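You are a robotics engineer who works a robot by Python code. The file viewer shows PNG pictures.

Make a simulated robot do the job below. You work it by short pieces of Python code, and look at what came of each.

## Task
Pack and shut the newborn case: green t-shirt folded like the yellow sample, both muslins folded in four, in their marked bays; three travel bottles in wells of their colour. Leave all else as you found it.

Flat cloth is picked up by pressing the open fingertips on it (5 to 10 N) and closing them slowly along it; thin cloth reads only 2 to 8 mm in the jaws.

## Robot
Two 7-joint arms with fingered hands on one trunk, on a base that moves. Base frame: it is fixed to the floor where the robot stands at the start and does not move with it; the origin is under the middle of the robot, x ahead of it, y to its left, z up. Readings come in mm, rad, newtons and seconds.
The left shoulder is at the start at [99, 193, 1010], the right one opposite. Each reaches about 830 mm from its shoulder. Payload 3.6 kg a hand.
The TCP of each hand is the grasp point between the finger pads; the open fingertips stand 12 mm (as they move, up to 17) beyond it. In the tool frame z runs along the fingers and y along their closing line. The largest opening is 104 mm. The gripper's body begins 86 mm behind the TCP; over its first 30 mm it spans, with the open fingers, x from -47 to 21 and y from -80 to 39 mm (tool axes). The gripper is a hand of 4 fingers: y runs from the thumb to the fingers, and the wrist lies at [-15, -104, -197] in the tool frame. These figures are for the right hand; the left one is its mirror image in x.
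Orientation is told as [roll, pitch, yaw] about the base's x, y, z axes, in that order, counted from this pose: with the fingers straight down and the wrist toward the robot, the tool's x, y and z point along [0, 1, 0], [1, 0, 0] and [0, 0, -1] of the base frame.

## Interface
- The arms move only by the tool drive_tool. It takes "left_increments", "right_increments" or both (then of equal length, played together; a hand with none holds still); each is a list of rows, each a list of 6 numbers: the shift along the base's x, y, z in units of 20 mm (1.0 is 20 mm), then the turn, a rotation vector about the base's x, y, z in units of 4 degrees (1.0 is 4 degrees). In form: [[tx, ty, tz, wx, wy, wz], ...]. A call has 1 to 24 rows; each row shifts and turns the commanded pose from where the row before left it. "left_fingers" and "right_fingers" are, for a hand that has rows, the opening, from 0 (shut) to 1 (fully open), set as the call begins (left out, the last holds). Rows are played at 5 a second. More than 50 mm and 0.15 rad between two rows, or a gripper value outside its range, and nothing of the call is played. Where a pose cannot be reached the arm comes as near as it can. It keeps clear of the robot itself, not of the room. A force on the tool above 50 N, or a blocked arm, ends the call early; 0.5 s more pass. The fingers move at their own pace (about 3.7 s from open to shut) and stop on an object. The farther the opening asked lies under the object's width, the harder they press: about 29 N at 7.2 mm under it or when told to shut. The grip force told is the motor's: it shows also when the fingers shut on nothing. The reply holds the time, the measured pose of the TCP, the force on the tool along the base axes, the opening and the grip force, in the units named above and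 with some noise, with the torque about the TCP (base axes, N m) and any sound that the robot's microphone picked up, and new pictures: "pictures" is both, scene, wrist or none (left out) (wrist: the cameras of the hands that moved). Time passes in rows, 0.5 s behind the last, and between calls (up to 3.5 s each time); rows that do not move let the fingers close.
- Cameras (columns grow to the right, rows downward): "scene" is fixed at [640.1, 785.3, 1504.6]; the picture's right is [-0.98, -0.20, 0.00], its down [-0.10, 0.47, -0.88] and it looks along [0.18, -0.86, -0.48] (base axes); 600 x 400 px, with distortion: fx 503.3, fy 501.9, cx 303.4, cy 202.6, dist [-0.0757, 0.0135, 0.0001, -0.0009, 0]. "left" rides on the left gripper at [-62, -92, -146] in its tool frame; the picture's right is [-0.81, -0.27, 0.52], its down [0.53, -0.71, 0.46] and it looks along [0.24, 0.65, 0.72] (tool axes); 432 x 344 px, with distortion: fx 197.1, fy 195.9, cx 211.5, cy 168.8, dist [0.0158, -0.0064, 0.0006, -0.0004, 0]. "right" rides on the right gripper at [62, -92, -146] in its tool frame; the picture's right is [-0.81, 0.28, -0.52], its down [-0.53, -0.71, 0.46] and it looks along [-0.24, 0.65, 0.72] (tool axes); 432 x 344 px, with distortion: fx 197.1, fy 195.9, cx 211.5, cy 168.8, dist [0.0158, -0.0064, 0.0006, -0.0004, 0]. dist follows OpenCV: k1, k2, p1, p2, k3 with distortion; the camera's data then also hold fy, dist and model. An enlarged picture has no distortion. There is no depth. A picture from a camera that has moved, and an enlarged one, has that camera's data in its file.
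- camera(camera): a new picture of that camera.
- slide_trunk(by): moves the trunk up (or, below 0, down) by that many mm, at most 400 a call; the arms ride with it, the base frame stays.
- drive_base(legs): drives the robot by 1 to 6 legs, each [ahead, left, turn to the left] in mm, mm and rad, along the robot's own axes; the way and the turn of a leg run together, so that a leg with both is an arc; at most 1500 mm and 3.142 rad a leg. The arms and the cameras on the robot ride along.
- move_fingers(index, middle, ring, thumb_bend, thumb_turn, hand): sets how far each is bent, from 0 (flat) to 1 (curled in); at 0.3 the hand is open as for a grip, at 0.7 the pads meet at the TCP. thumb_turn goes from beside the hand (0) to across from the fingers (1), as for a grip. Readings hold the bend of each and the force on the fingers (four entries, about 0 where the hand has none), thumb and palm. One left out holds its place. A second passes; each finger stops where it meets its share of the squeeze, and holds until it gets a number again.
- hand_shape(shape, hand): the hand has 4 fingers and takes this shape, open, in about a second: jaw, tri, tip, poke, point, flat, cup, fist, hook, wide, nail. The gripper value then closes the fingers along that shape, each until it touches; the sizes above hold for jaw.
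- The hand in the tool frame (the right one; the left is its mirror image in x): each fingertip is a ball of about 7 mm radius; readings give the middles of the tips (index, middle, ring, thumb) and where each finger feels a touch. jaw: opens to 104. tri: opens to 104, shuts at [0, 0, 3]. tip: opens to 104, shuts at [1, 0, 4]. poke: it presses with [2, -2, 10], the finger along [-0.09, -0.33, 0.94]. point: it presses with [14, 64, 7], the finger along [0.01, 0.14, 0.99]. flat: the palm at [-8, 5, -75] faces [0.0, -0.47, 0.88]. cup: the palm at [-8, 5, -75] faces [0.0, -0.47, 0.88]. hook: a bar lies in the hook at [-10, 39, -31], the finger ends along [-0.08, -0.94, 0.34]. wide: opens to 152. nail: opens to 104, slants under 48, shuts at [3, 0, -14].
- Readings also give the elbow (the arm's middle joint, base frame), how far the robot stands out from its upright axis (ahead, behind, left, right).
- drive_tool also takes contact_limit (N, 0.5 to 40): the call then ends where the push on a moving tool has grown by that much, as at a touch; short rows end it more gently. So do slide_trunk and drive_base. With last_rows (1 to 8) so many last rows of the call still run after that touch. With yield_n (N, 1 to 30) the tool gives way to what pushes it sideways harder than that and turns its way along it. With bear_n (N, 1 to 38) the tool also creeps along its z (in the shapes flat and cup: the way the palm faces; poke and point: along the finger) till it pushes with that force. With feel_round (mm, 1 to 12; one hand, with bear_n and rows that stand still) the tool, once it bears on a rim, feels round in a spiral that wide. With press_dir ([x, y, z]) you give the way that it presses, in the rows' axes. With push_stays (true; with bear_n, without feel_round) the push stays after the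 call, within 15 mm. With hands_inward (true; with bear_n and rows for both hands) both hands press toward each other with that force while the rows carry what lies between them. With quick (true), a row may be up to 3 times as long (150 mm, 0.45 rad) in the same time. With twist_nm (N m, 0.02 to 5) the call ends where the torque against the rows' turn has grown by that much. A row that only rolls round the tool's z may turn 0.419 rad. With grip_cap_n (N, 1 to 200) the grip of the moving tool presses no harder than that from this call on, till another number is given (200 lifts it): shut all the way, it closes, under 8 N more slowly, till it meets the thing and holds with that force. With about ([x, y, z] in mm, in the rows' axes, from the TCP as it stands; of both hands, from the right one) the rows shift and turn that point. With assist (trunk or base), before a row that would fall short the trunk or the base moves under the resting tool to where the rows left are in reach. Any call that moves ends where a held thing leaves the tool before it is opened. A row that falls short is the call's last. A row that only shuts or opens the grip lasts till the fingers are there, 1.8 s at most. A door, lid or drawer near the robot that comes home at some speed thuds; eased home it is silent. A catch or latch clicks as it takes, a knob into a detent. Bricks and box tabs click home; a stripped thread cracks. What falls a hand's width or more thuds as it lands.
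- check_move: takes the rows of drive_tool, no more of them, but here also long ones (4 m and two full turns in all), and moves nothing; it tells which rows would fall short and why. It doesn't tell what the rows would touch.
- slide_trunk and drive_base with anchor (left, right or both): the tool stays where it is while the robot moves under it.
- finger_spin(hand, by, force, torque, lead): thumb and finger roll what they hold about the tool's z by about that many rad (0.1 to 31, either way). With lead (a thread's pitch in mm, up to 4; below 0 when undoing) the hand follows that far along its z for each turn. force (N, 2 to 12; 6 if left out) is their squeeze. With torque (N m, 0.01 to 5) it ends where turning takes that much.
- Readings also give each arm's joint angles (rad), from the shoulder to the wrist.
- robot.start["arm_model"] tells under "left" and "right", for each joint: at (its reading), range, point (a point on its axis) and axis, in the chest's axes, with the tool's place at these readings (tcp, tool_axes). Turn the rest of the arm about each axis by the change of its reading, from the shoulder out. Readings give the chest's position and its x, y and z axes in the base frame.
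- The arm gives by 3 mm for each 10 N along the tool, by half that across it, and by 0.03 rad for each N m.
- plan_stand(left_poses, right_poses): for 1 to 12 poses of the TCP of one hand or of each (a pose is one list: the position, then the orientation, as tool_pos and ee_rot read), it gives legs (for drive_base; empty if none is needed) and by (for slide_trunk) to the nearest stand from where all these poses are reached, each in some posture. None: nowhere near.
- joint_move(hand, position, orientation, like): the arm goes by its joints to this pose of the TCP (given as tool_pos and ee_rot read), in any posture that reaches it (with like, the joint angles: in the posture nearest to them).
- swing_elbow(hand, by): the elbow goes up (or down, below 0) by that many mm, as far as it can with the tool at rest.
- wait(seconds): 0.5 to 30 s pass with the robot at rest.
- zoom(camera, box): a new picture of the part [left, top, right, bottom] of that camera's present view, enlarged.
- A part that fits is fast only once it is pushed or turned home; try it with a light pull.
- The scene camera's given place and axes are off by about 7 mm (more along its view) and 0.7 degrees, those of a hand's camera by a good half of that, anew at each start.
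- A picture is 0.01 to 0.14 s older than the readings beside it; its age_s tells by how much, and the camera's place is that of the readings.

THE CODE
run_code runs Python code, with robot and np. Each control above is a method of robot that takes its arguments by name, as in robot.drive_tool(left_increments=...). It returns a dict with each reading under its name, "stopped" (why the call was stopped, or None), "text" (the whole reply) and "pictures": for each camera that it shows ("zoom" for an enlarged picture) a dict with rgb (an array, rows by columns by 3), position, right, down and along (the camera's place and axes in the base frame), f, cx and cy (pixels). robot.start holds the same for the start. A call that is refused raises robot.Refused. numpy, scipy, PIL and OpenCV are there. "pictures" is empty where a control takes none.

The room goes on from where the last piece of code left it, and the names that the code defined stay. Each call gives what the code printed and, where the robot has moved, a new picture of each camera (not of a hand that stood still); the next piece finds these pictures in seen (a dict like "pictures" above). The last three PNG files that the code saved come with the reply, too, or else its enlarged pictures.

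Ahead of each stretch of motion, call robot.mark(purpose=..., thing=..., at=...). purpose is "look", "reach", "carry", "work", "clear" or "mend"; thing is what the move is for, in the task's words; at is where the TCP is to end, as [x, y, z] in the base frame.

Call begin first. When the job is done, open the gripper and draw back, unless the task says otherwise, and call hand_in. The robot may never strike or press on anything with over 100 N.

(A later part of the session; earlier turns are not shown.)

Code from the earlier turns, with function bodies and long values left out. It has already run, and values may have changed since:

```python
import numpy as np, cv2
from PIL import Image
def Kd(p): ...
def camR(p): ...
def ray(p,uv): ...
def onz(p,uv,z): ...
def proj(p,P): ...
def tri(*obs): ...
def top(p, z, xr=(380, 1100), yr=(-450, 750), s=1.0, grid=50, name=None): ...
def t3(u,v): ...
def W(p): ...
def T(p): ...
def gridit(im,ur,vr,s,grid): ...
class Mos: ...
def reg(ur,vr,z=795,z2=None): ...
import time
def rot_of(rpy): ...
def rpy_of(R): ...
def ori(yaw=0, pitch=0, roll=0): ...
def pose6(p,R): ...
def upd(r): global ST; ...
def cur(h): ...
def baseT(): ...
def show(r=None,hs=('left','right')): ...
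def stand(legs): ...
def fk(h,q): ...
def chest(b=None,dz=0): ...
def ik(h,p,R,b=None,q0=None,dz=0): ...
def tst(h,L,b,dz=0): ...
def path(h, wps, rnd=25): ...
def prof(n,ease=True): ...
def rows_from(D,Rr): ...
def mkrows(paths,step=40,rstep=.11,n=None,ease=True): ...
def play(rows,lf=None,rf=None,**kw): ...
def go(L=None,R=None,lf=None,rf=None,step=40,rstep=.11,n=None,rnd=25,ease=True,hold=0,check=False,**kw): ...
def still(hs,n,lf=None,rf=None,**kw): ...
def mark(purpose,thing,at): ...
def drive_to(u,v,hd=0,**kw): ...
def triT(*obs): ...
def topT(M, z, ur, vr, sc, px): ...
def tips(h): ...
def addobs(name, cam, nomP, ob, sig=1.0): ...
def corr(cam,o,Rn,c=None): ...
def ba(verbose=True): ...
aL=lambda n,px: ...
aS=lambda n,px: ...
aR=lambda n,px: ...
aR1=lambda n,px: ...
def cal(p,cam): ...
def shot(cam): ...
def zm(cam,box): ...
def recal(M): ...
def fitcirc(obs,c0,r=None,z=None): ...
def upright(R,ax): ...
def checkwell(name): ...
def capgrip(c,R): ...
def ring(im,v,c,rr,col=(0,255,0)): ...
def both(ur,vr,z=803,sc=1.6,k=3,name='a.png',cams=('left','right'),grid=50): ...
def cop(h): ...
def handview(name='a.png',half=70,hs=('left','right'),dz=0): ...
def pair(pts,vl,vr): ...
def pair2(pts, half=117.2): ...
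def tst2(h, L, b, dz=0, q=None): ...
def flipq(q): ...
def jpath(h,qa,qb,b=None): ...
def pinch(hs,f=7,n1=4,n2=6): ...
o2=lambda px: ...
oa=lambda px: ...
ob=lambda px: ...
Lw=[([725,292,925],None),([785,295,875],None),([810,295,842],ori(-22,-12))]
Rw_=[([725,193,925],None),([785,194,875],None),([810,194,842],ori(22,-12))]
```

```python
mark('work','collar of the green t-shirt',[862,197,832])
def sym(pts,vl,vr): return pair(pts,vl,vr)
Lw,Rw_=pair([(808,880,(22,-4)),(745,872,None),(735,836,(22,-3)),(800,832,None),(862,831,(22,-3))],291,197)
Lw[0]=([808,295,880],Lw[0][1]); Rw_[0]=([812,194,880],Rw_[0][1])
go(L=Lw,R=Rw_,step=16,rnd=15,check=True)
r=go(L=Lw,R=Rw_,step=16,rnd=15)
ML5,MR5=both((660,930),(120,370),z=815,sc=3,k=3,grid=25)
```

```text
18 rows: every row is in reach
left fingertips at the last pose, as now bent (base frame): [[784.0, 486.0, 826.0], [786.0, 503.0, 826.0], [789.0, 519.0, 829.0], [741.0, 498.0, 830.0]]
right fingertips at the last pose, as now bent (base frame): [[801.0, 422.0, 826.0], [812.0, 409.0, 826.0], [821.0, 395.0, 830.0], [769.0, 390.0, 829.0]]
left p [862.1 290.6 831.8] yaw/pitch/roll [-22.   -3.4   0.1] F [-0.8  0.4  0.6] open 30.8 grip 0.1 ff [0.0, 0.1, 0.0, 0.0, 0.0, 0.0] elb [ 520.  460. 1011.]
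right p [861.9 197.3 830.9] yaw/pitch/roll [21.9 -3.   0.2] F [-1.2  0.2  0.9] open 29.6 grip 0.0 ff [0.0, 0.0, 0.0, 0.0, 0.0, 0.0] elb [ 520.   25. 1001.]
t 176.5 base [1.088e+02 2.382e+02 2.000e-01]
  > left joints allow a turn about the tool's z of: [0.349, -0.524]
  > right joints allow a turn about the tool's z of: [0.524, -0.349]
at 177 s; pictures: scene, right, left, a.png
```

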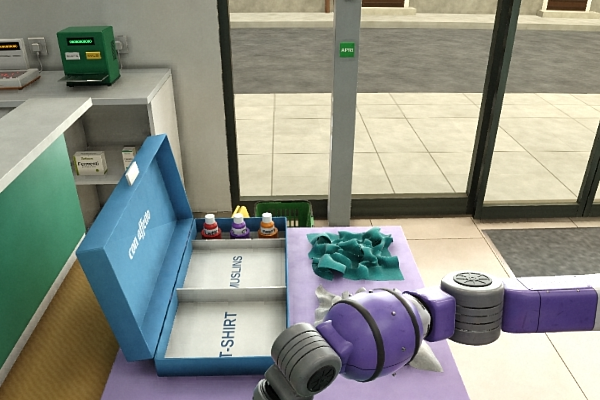

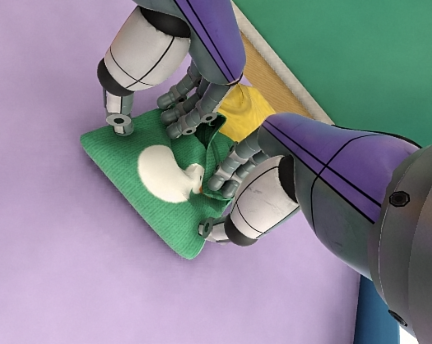

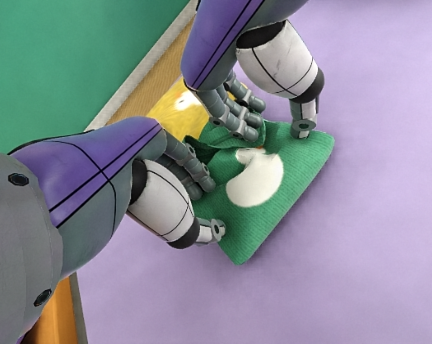

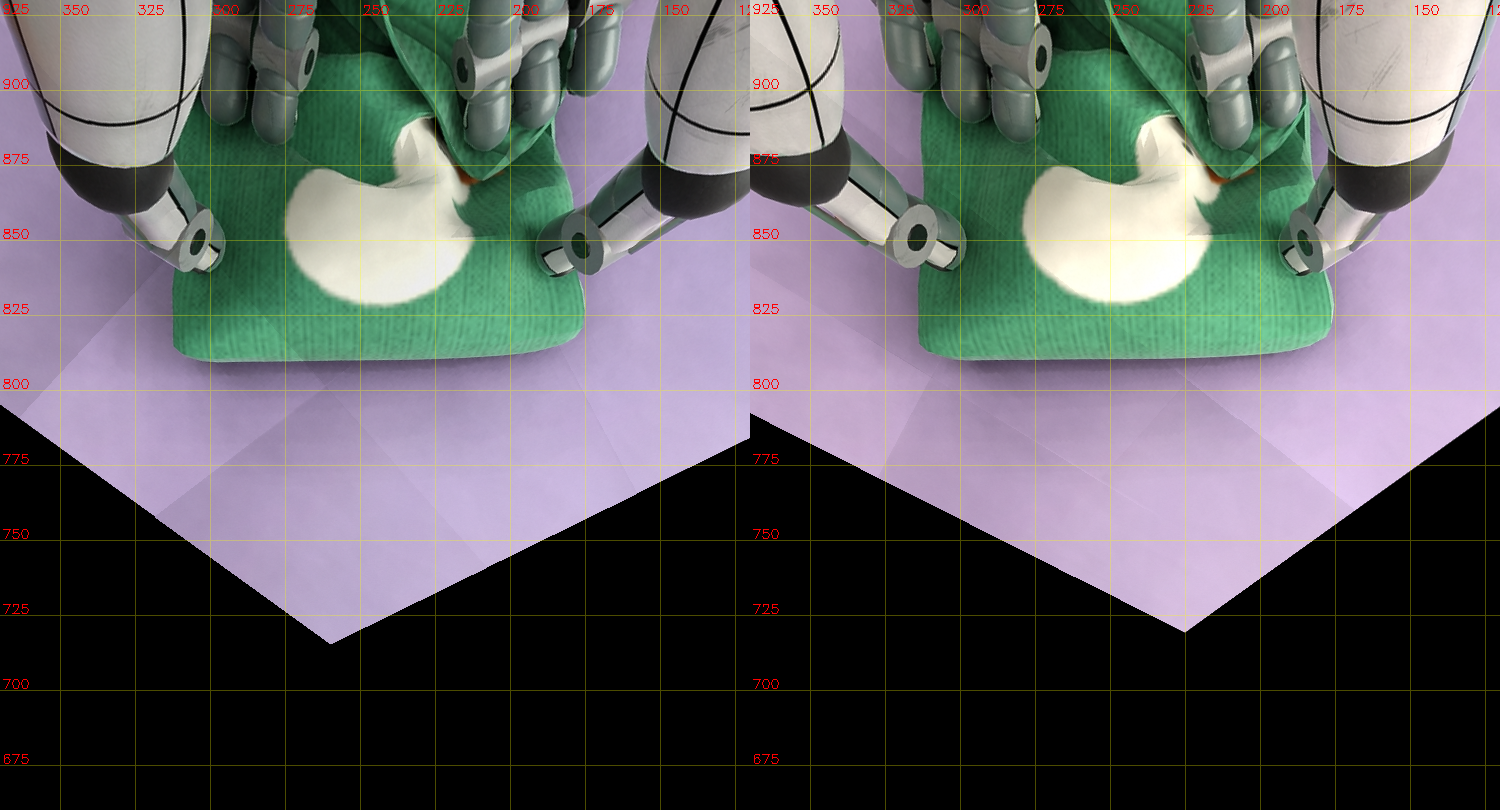

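```python
ML5,MR5=both((780,1140),(110,380),z=812,sc=2.6,k=3,grid=25)
a=ML5.view([940,240,815],130,900); b_=MR5.view([940,240,815],130,900)
Image.fromarray(np.hstack([a['rgb'],b_['rgb']])).save('b.png')
```

```text
at 177 s; pictures: a.png, b.png
```

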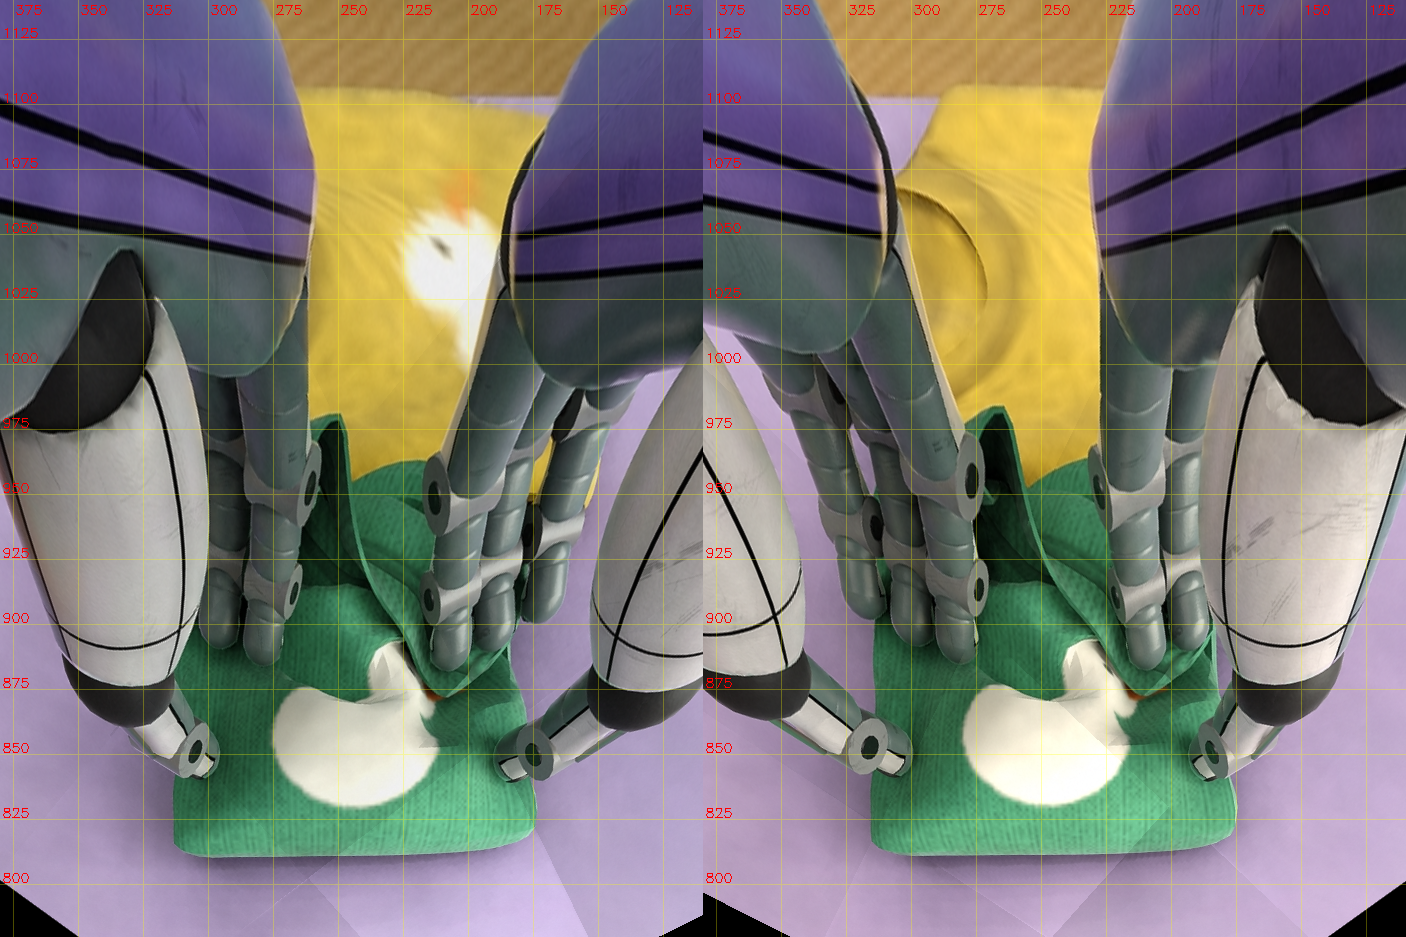

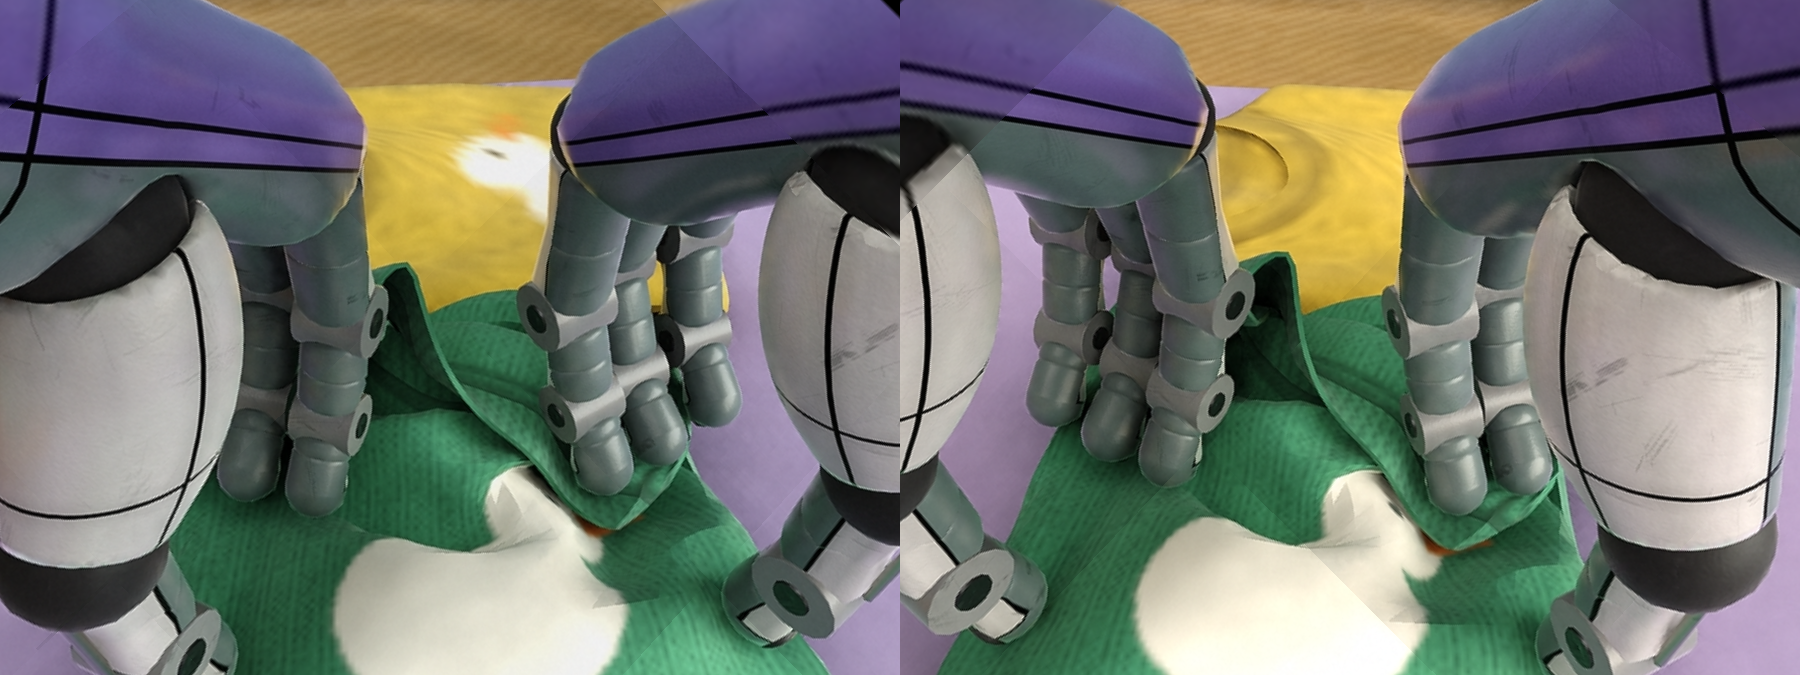

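```python
mark('mend','green t-shirt',[735,197,831])
Lw,Rw_=pair([(735,830,(22,-3))],291,197)
r=go(L=Lw,R=Rw_,step=14)
ML5,MR5=both((620,1140),(110,380),z=812,sc=2.2,k=3,grid=25)
```

```text
left p [735.2 291.1 830.3] yaw/pitch/roll [-21.9  -3.   -0.2] F [0.1 0.2 0.6] open 30.8 grip 0.1 ff [0.1, 0.1, 0.1, 0.0, 0.0, 0.0] elb [ 486.  576. 1011.]
right p [735.7 196.6 830.2] yaw/pitch/roll [21.8 -2.9  0.1] F [-0.   0.3  0.3] open 29.6 grip 0.0 ff [0.0, 0.0, 0.1, 0.1, 0.0, 0.0] elb [490. -87. 988.]
t 179.8 base [1.088e+02 2.382e+02 2.000e-01]
  > left joints allow a turn about the tool's z of: [1.571, -0.524]
  > right joints allow a turn about the tool's z of: [0.524, -1.571]
at 180 s; pictures: scene, right, left, a.png
```

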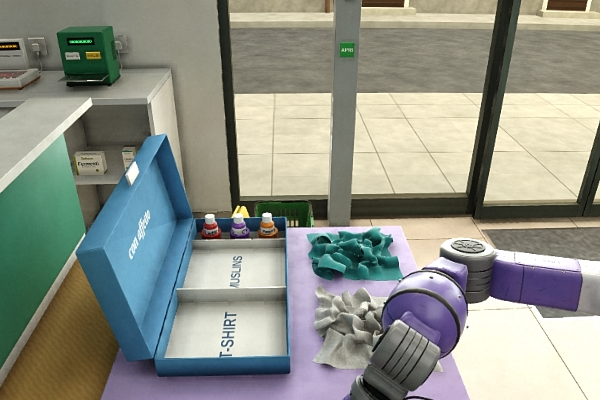

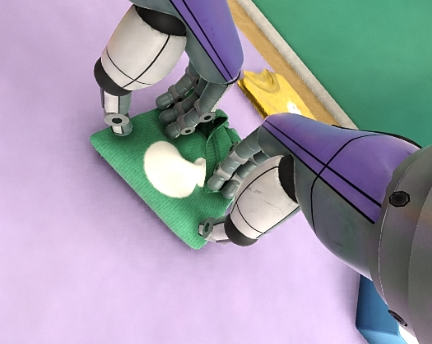

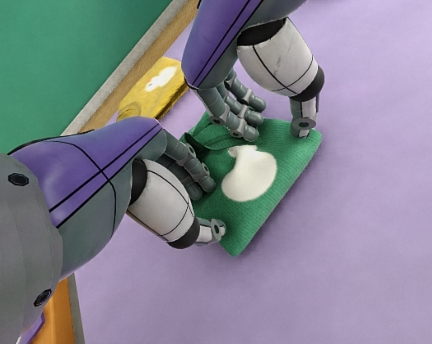

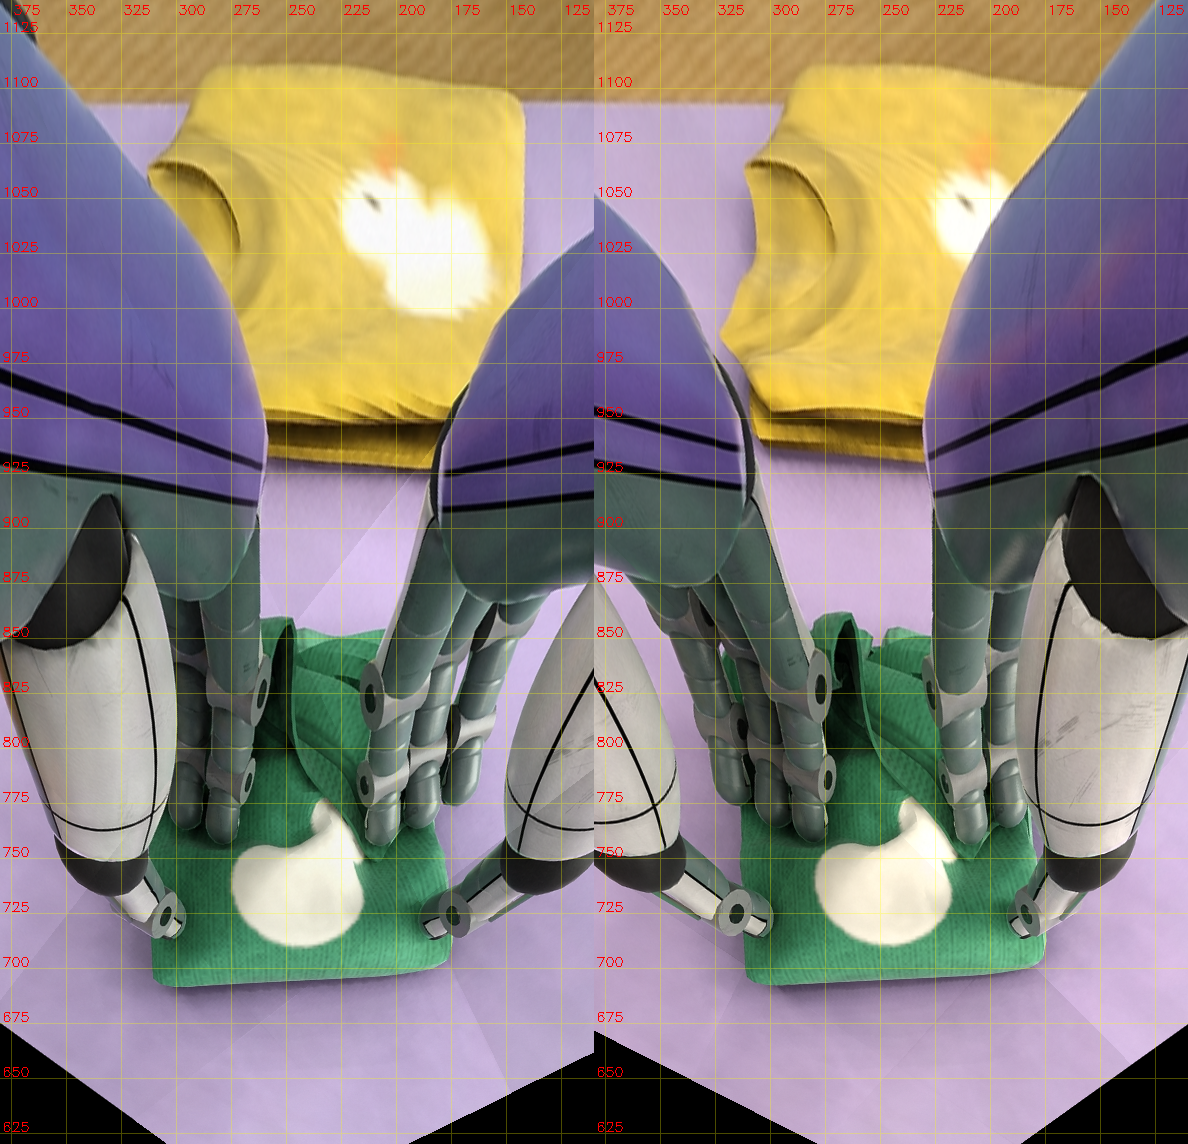

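```python
mark('mend','collar of the green t-shirt',[745,175,900])
r=go(L=[([735,291,862],None),([740,335,905],ori(-22,-3))],R=[([735,197,862],None),([735,160,905],ori(22,-3))],step=22)
ML5,MR5=both((660,900),(130,360),z=820,sc=3.5,k=3,grid=25)
a=ML5.view([780,245,820],110,900); b_=MR5.view([780,245,820],110,900)
Image.fromarray(np.hstack([a['rgb'],b_['rgb']])).save('b.png')
```

```text
left p [739.6 334.4 904.5] yaw/pitch/roll [-22.   -3.   -0.2] F [-0.2  0.1  0.1] open 30.8 grip 0.1 ff [0.0, 0.0, 0.0, 0.0, 0.0, 0.0] elb [ 473.  597. 1045.]
right p [735.  159.9 904.6] yaw/pitch/roll [22.1 -2.9 -0.1] F [-0.3 -0.1 -0.3] open 29.6 grip 0.1 ff [0.1, 0.1, 0.1, 0.0, 0.0, 0.1] elb [ 480. -106. 1025.]
t 182.2 base [1.088e+02 2.382e+02 2.000e-01]
  > left joints allow a turn about the tool's z of: [1.571, -2.094]
  > right joints allow a turn about the tool's z of: [2.094, -1.571]
at 182 s; pictures: scene, right, left, a.png, b.png
```

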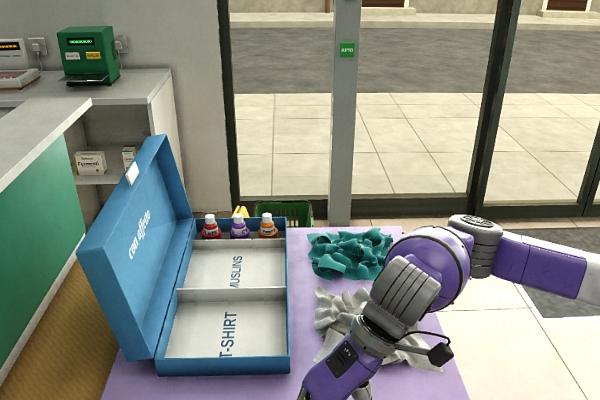

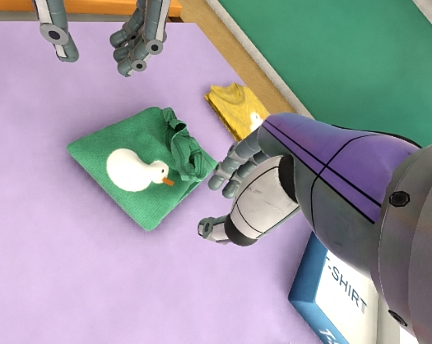

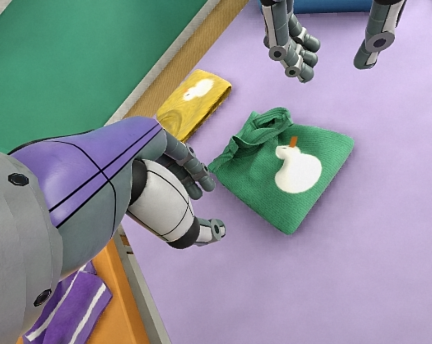

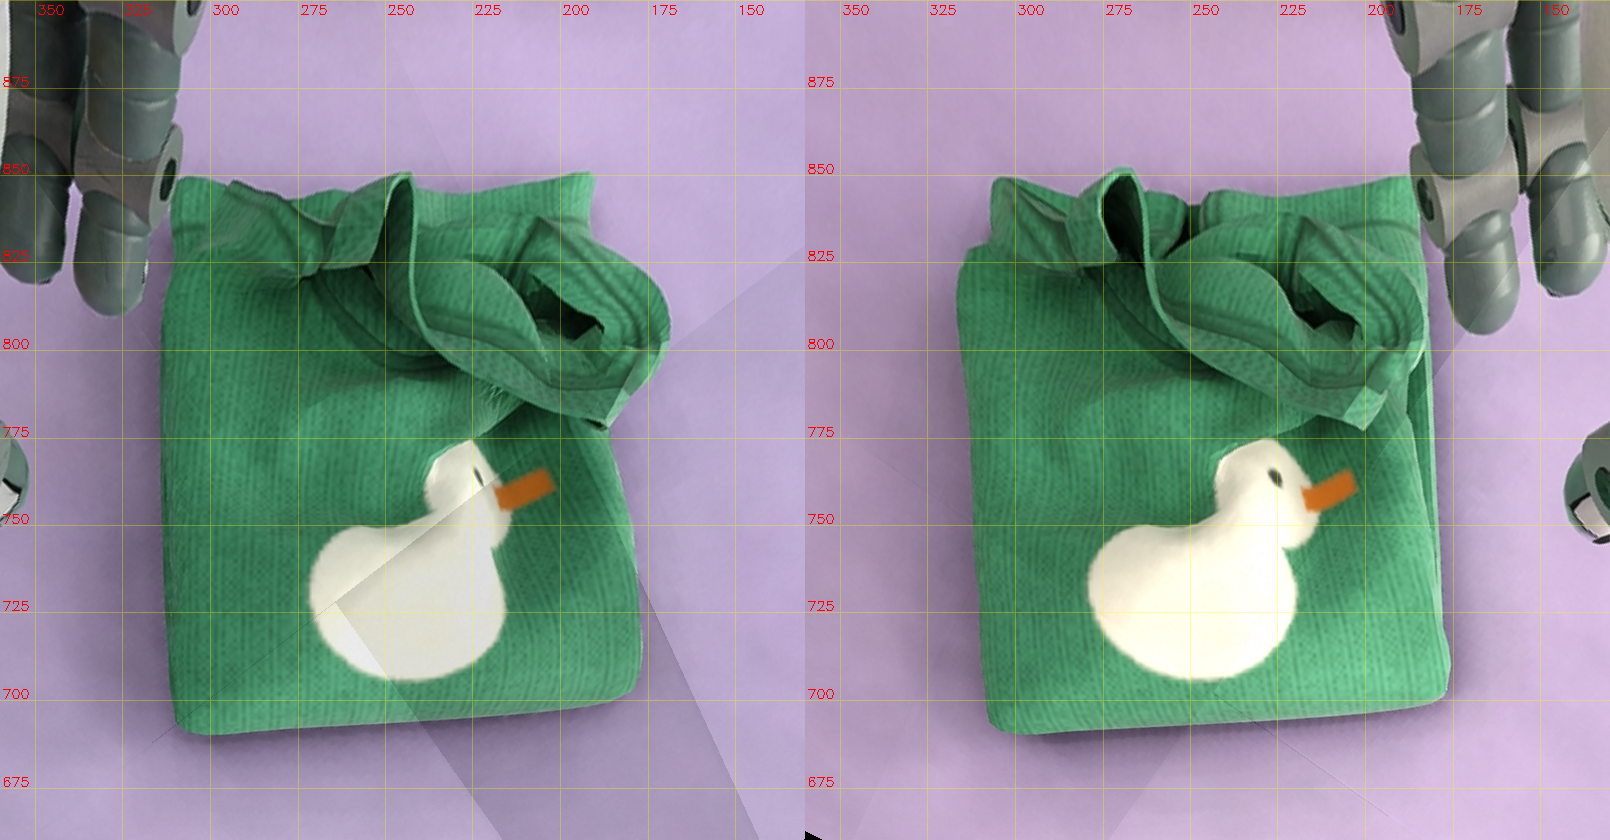

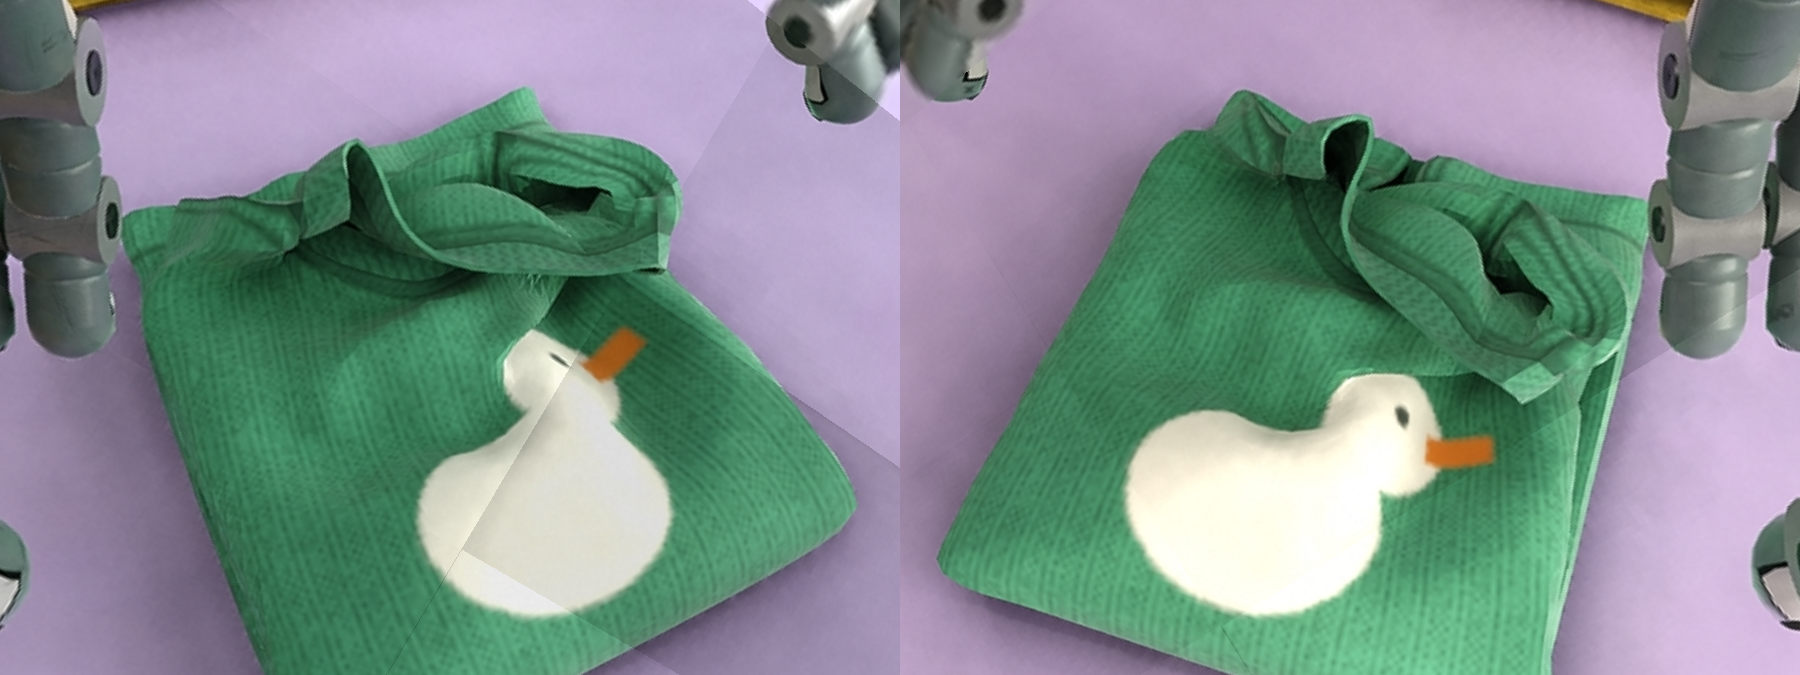

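```python
import matplotlib; matplotlib.use('Agg')
def hmap(Ms,ur,vr,zs,sc=2.0,win=13):
    best=None; C=[]; ims=[]
    for z in zs:
        G=[]
        for M in Ms:
            im=M.top(z,ur,vr,sc,0); g=np.log(im.astype(np.float32).mean(2)+10)
            g=cv2.GaussianBlur(g,(0,0),.6)-cv2.GaussianBlur(g,(0,0),4); G.append(g)
            if M is Ms[0]: ims.append(im)
        bl=lambda x: cv2.GaussianBlur(x,(0,0),win/3)
        c=0;n=0
        for i in range(len(G)):
            for j in range(i):
                c=c+bl(G[i]*G[j])/np.sqrt(bl(G[i]**2)*bl(G[j]**2)+1e-9); n+=1
        C.append(c/n)
    C=np.array(C); k=C.argmax(0); H=np.array(zs)[k]; Q=C.max(0)
    O=np.take_along_axis(np.array(ims),k[None,:,:,None],0)[0]
    return H,Q,O
def showh(H,Q,O,ur,vr,sc,zr=(798,865),name='a.png',up=2,qmin=.45):
    c=cv2.applyColorMap((np.clip((H-zr[0])/(zr[1]-zr[0]),0,1)*255).astype(np.uint8),cv2.COLORMAP_TURBO)[:,:,::-1].copy(); c[Q<qmin]=128
    c=cv2.resize(c,None,fx=up,fy=up,interpolation=cv2.INTER_NEAREST); o=cv2.resize(O,None,fx=up,fy=up)
    for u in range(int(ur[0])+10,int(ur[1]),20):
        for v in range(int(vr[0])+10,int(vr[1]),20):
            r_,c_=int((ur[1]-u)*sc),int((vr[1]-v)*sc)
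            if Q[r_,c_]>qmin: cv2.putText(c,str(int(H[r_,c_]-800)),(c_*up-8,r_*up+4),0,.4,(0,0,0),1)
    Image.fromarray(np.hstack([gridit(o,ur,vr,sc*up,25),gridit(c,ur,vr,sc*up,50)])).save(name)
```

```text
Traceback (most recent call last):
  File "code72", line 2, in <module>
    import matplotlib; matplotlib.use('Agg')
    ^^^^^^^^^^^^^^^^^
ModuleNotFoundError: No module named 'matplotlib'
at 182 s; pictures: none, as the robot has not moved
```

```python
def hmap(Ms,ur,vr,zs,sc=2.0,win=13):
    C=[]; ims=[]
    for z in zs:
        G=[]
        for M in Ms:
            im=M.top(z,ur,vr,sc,0); g=np.log(im.astype(np.float32).mean(2)+10)
            g=cv2.GaussianBlur(g,(0,0),.6)-cv2.GaussianBlur(g,(0,0),4); G.append(g)
            if M is Ms[0]: ims.append(im)
        bl=lambda x: cv2.GaussianBlur(x,(0,0),win/3)
        c=0;n=0
        for i in range(len(G)):
            for j in range(i):
                c=c+bl(G[i]*G[j])/np.sqrt(bl(G[i]**2)*bl(G[j]**2)+1e-9); n+=1
        C.append(c/n)
    C=np.array(C); k=C.argmax(0); H=np.array(zs)[k]; Q=C.max(0)
    O=np.take_along_axis(np.array(ims),k[None,:,:,None],0)[0]
    return H,Q,O
def showh(H,Q,O,ur,vr,sc,zr=(798,865),name='a.png',up=2,qmin=.45,st=12):
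    c=cv2.applyColorMap((np.clip((H-zr[0])/(zr[1]-zr[0]),0,1)*255).astype(np.uint8),cv2.COLORMAP_TURBO)[:,:,::-1].copy(); c[Q<qmin]=128
    c=cv2.resize(c,None,fx=up,fy=up,interpolation=cv2.INTER_NEAREST); o=cv2.resize(O,None,fx=up,fy=up)
    for u in range(int(ur[0])+10,int(ur[1]),st):
        for v in range(int(vr[0])+10,int(vr[1]),st):
            r_,c_=int((ur[1]-u)*sc),int((vr[1]-v)*sc)
            if Q[r_,c_]>qmin: cv2.putText(c,str(int(H[r_,c_]-800)),(c_*up-8,r_*up+4),0,.4,(0,0,0),1)
    Image.fromarray(np.hstack([gridit(o,ur,vr,sc*up,25),gridit(c,ur,vr,sc*up,50)])).save(name)
t0=time.time()
ur,vr=(680,870),(160,330)
H,Q,O=hmap([MR5,ML5],ur,vr,np.arange(798,870,1.5),2.5); showh(H,Q,O,ur,vr,2.5); print(time.time()-t0)
oa=lambda px: topT(ML5,820,(660,900),(130,360),3.5,px); ob=lambda px: topT(MR5,820,(660,900),(130,360),3.5,(px[0]-805,px[1]))
for n,a,b_ in [('peakR',(606,429),(1365,430)),('peakL',(405,174),(1120,169)),('flap seam',(538,217),(1304,217)),('hemR',(588,173),(1408,178)),('hemL',(186,178),(1004,178)),('beak',(547,469),(1350,470))]:
    print(n,triT(oa(a),ob(b_)))
```

```text
6.5449299812316895
peakR (array([763. , 198.7, 843.2]), [0.4, 0.4])
peakL (array([812.4, 255.2, 861.5]), [0.1, 0.1])
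flap seam (array([820.6, 214.9, 840. ]), [0.2, 0.2])
hemR (array([858.4, 187.7, 810.8]), [0.4, 0.4])
hemL (array([856. , 306.9, 812.5]), [0.1, 0.1])
beak (array([765.3, 204.2, 821.1]), [0.1, 0.1])
at 182 s; pictures: a.png
```

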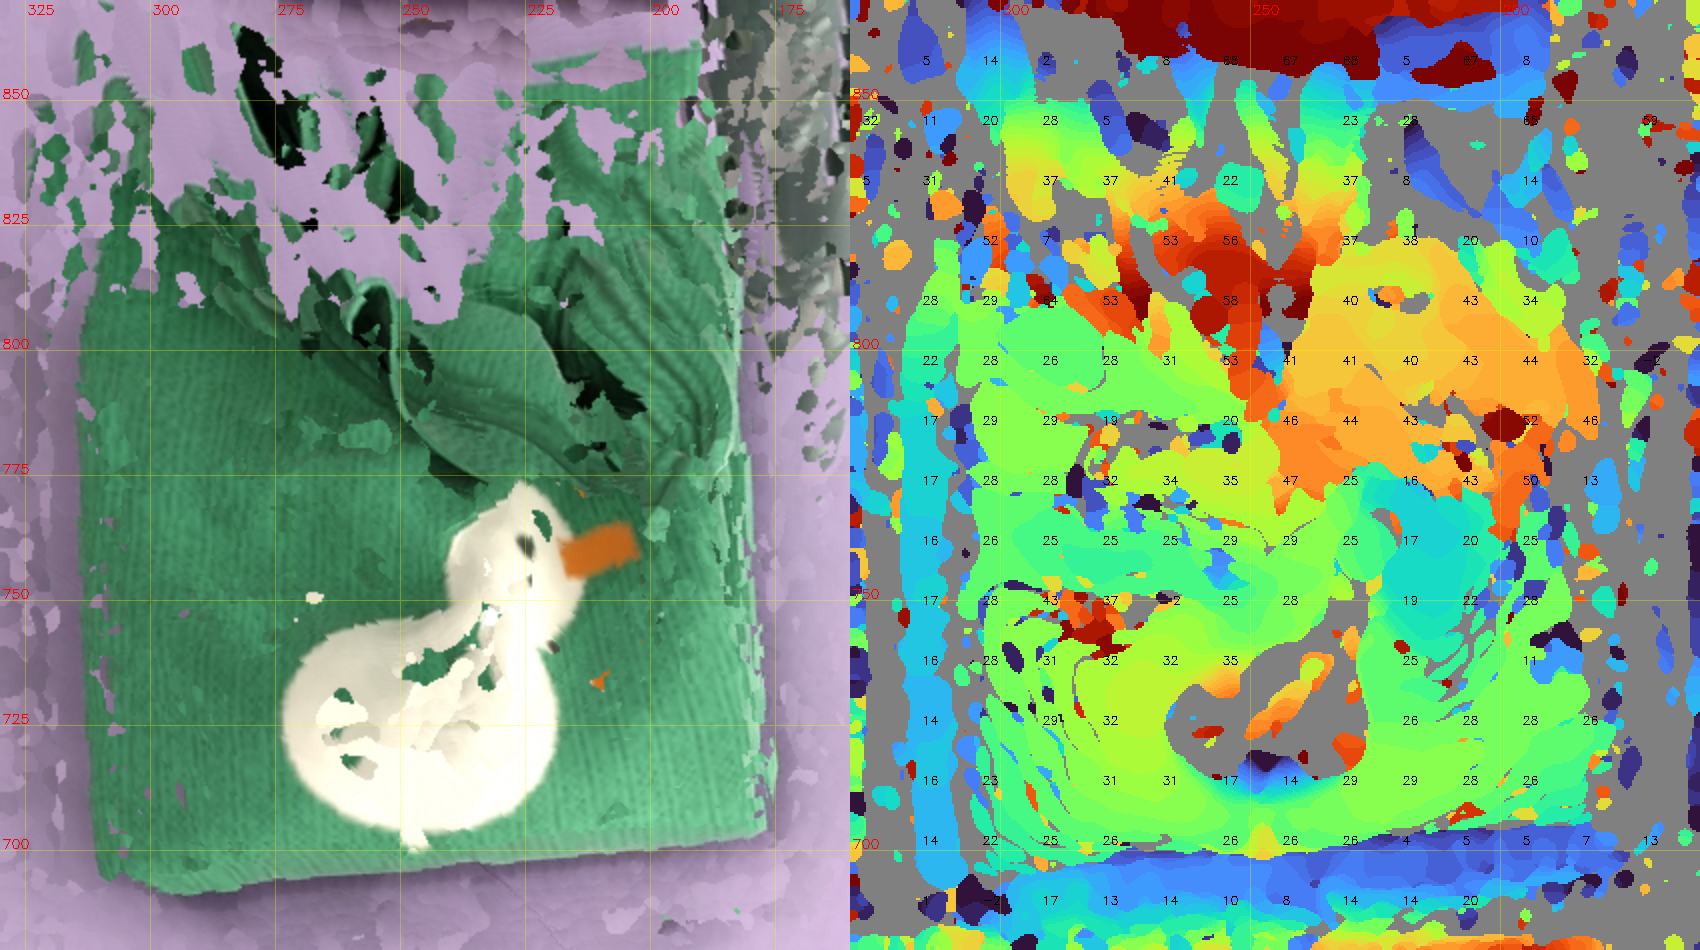

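```python
mark('mend','collar of the green t-shirt',[778,209,846])
Rw_=[([745,195,880],None),([756,209,849],ori(0,35)),([778,209,846.5],ori(0,35))]
go(R=Rw_,step=14,rnd=10,check=True)
r=go(R=Rw_,step=14,rnd=10,rf=26)
a=Mos('left',pts=reg((720,860),(150,270),820,880),k=3).view([785,210,840],70,800); b_=Mos('right',pts=reg((720,860),(150,270),820,880),k=3).view([785,210,840],70,800)
Image.fromarray(np.hstack([a['rgb'],b_['rgb']])).save('a.png')
```

```text
11 rows: every row is in reach
right fingertips at the last pose, as now bent (base frame): [[721.0, 406.0, 856.0], [725.0, 388.0, 857.0], [727.0, 373.0, 859.0], [686.0, 391.0, 831.0]]
right p [777.9 209.6 846.8] yaw/pitch/roll [-0.2 34.8  0.1] F [1.8 0.4 2.4] open 25.1 grip 0.1 ff [0.0, 0.0, 0.0, 0.0, 0.1, 0.1] elb [486. -80. 947.]
t 184.8 base [1.088e+02 2.382e+02 2.000e-01]
  > right joints allow a turn about the tool's z of: [1.571, -1.222]
at 185 s; pictures: scene, right, a.png
```

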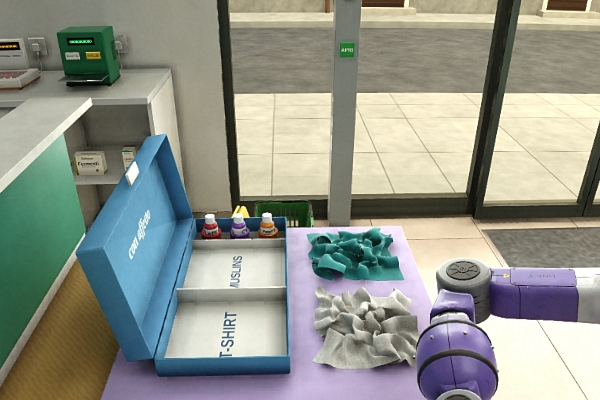

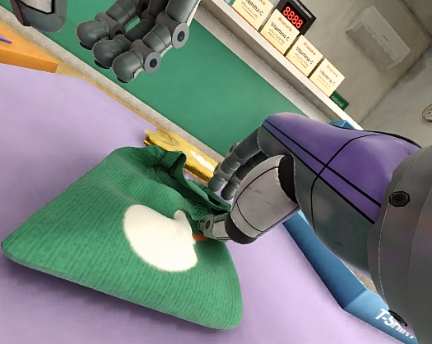

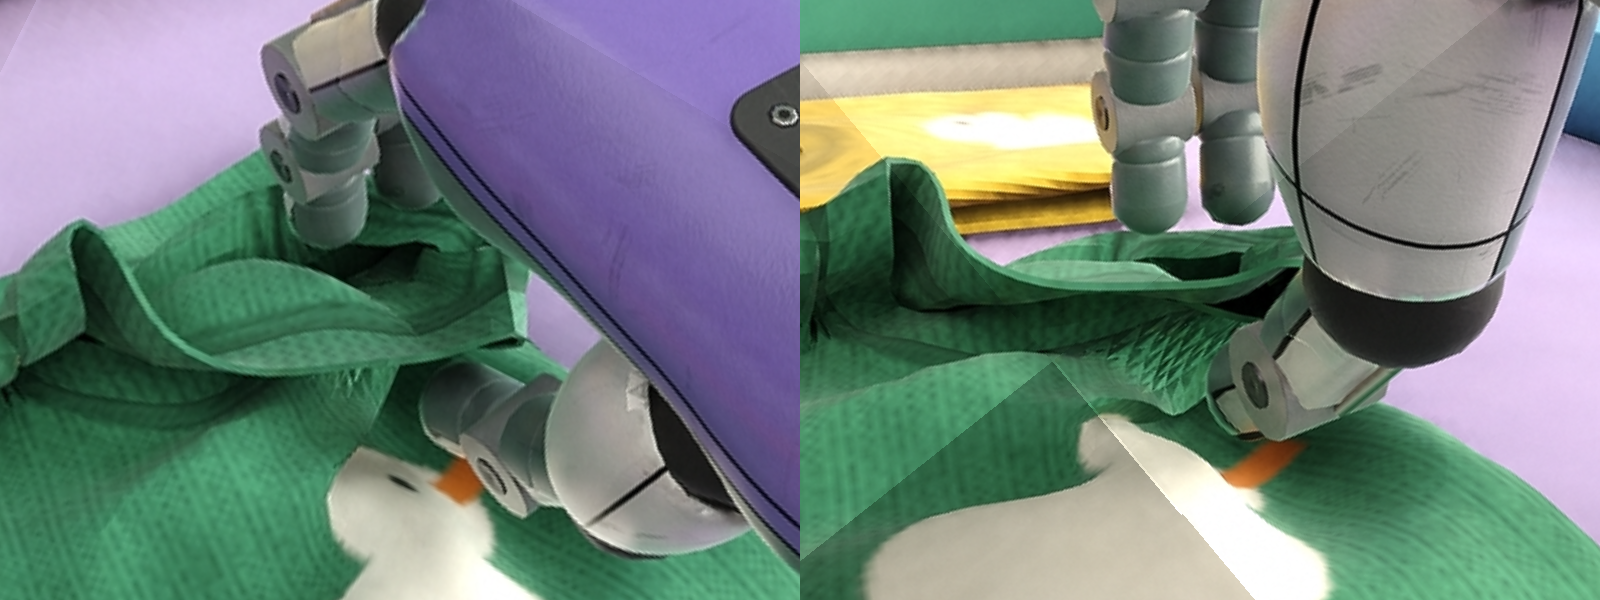

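```python
r=go(R=[([782,208,848],ori(0,35))],n=2,hold=4,rf=0)
mark('work','collar of the green t-shirt',[853,203,838])
Rw_=[([797,207,868],None),([830,205,862],None),([853,203,840],ori(0,-5))]
r=go(R=Rw_,step=12,rnd=15)
ML5,MR5=both((670,910),(130,360),z=826,sc=3.5,k=3,grid=25)
```

```text
right p [782.4 207.9 847.7] yaw/pitch/roll [-0.1 35.3  0.1] F [1.5 0.3 2.4] open 0.0 grip 28.5 ff [0.1, 0.0, 0.1, 0.1, 0.0, 0.0] elb [486. -80. 947.]
t 186.5 base [1.088e+02 2.382e+02 2.000e-01]
  > right joints allow a turn about the tool's z of: [1.571, -1.222]
right p [853.1 203.2 840.9] yaw/pitch/roll [ 0.3 -5.   0.1] F [-0.8 -0.1 -0.3] open 0.0 grip 29.4 ff [0.1, 0.0, 0.0, 0.0, 0.1, 0.0] elb [ 521.   39. 1008.]
t 189.2 base [1.088e+02 2.382e+02 2.000e-01]
  > right joints allow a turn about the tool's z of: [0.524, -0.698]
at 192 s; pictures: scene, right, a.png
```

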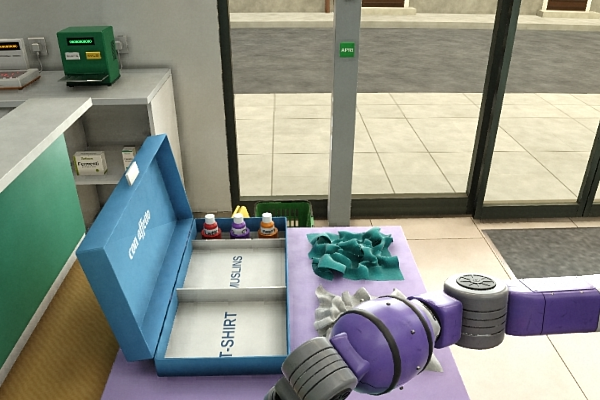

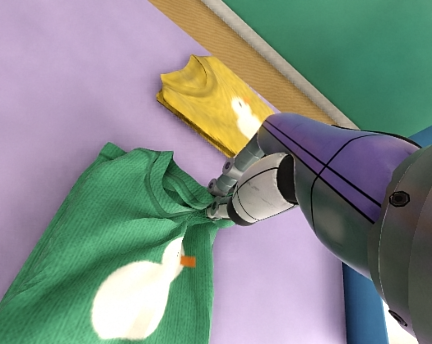

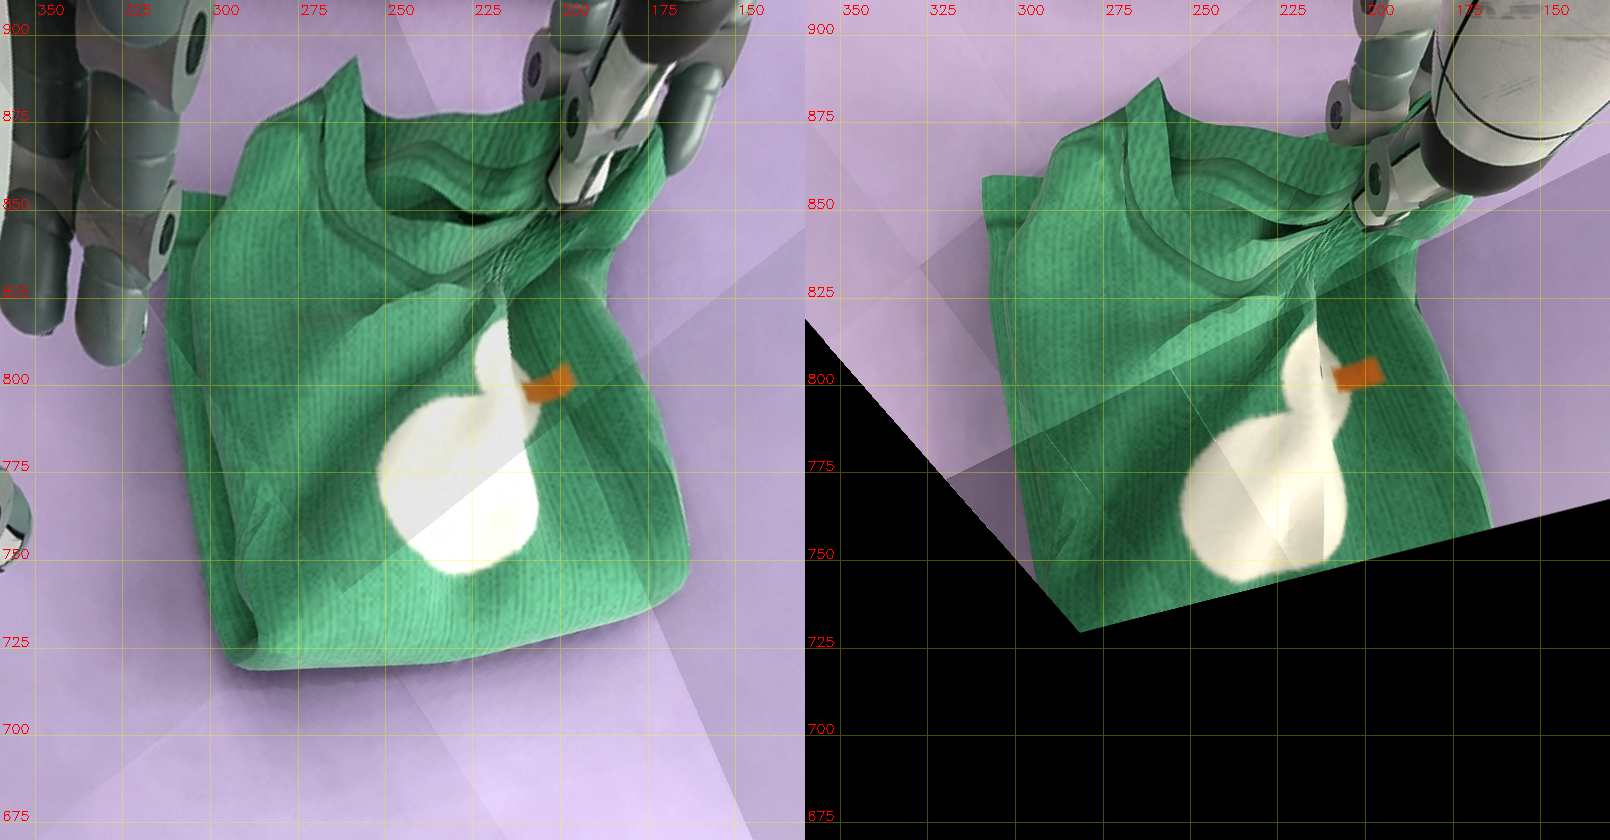

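```python
mark('clear','green t-shirt',[835,170,895])
r=still(['right'],2,rf=24)
r=go(R=[([855,202,868],None),([835,165,900],ori(20,-3))],step=20)
ML5,MR5=both((690,930),(130,360),z=826,sc=3.5,k=3,grid=25)
ur,vr=(700,910),(150,330)
H,Q,O=hmap([ML5,MR5],ur,vr,np.arange(798,870,1.5),2.3); showh(H,Q,O,ur,vr,2.3,name='b.png')
```

```text
right p [853.2 203.2 840.6] yaw/pitch/roll [ 0.3 -5.   0.1] F [-0.4  0.1 -0.4] open 24.3 grip 0.1 ff [0.0, 0.1, 0.0, 0.0, 0.0, 0.0] elb [ 521.   39. 1007.]
t 193.6 base [1.088e+02 2.382e+02 2.000e-01]
  > right joints allow a turn about the tool's z of: [0.524, -0.698]
right p [834.1 165.3 899.4] yaw/pitch/roll [20.  -3.3 -0.3] F [-0.3  0.3 -0.2] open 24.7 grip 0.0 ff [0.0, 0.1, 0.0, 0.0, 0.0, 0.1] elb [ 513.  -23. 1024.]
t 195.2 base [1.088e+02 2.382e+02 2.000e-01]
  > right joints allow a turn about the tool's z of: [1.222, -0.524]
at 195 s; pictures: scene, right, a.png, b.png
```

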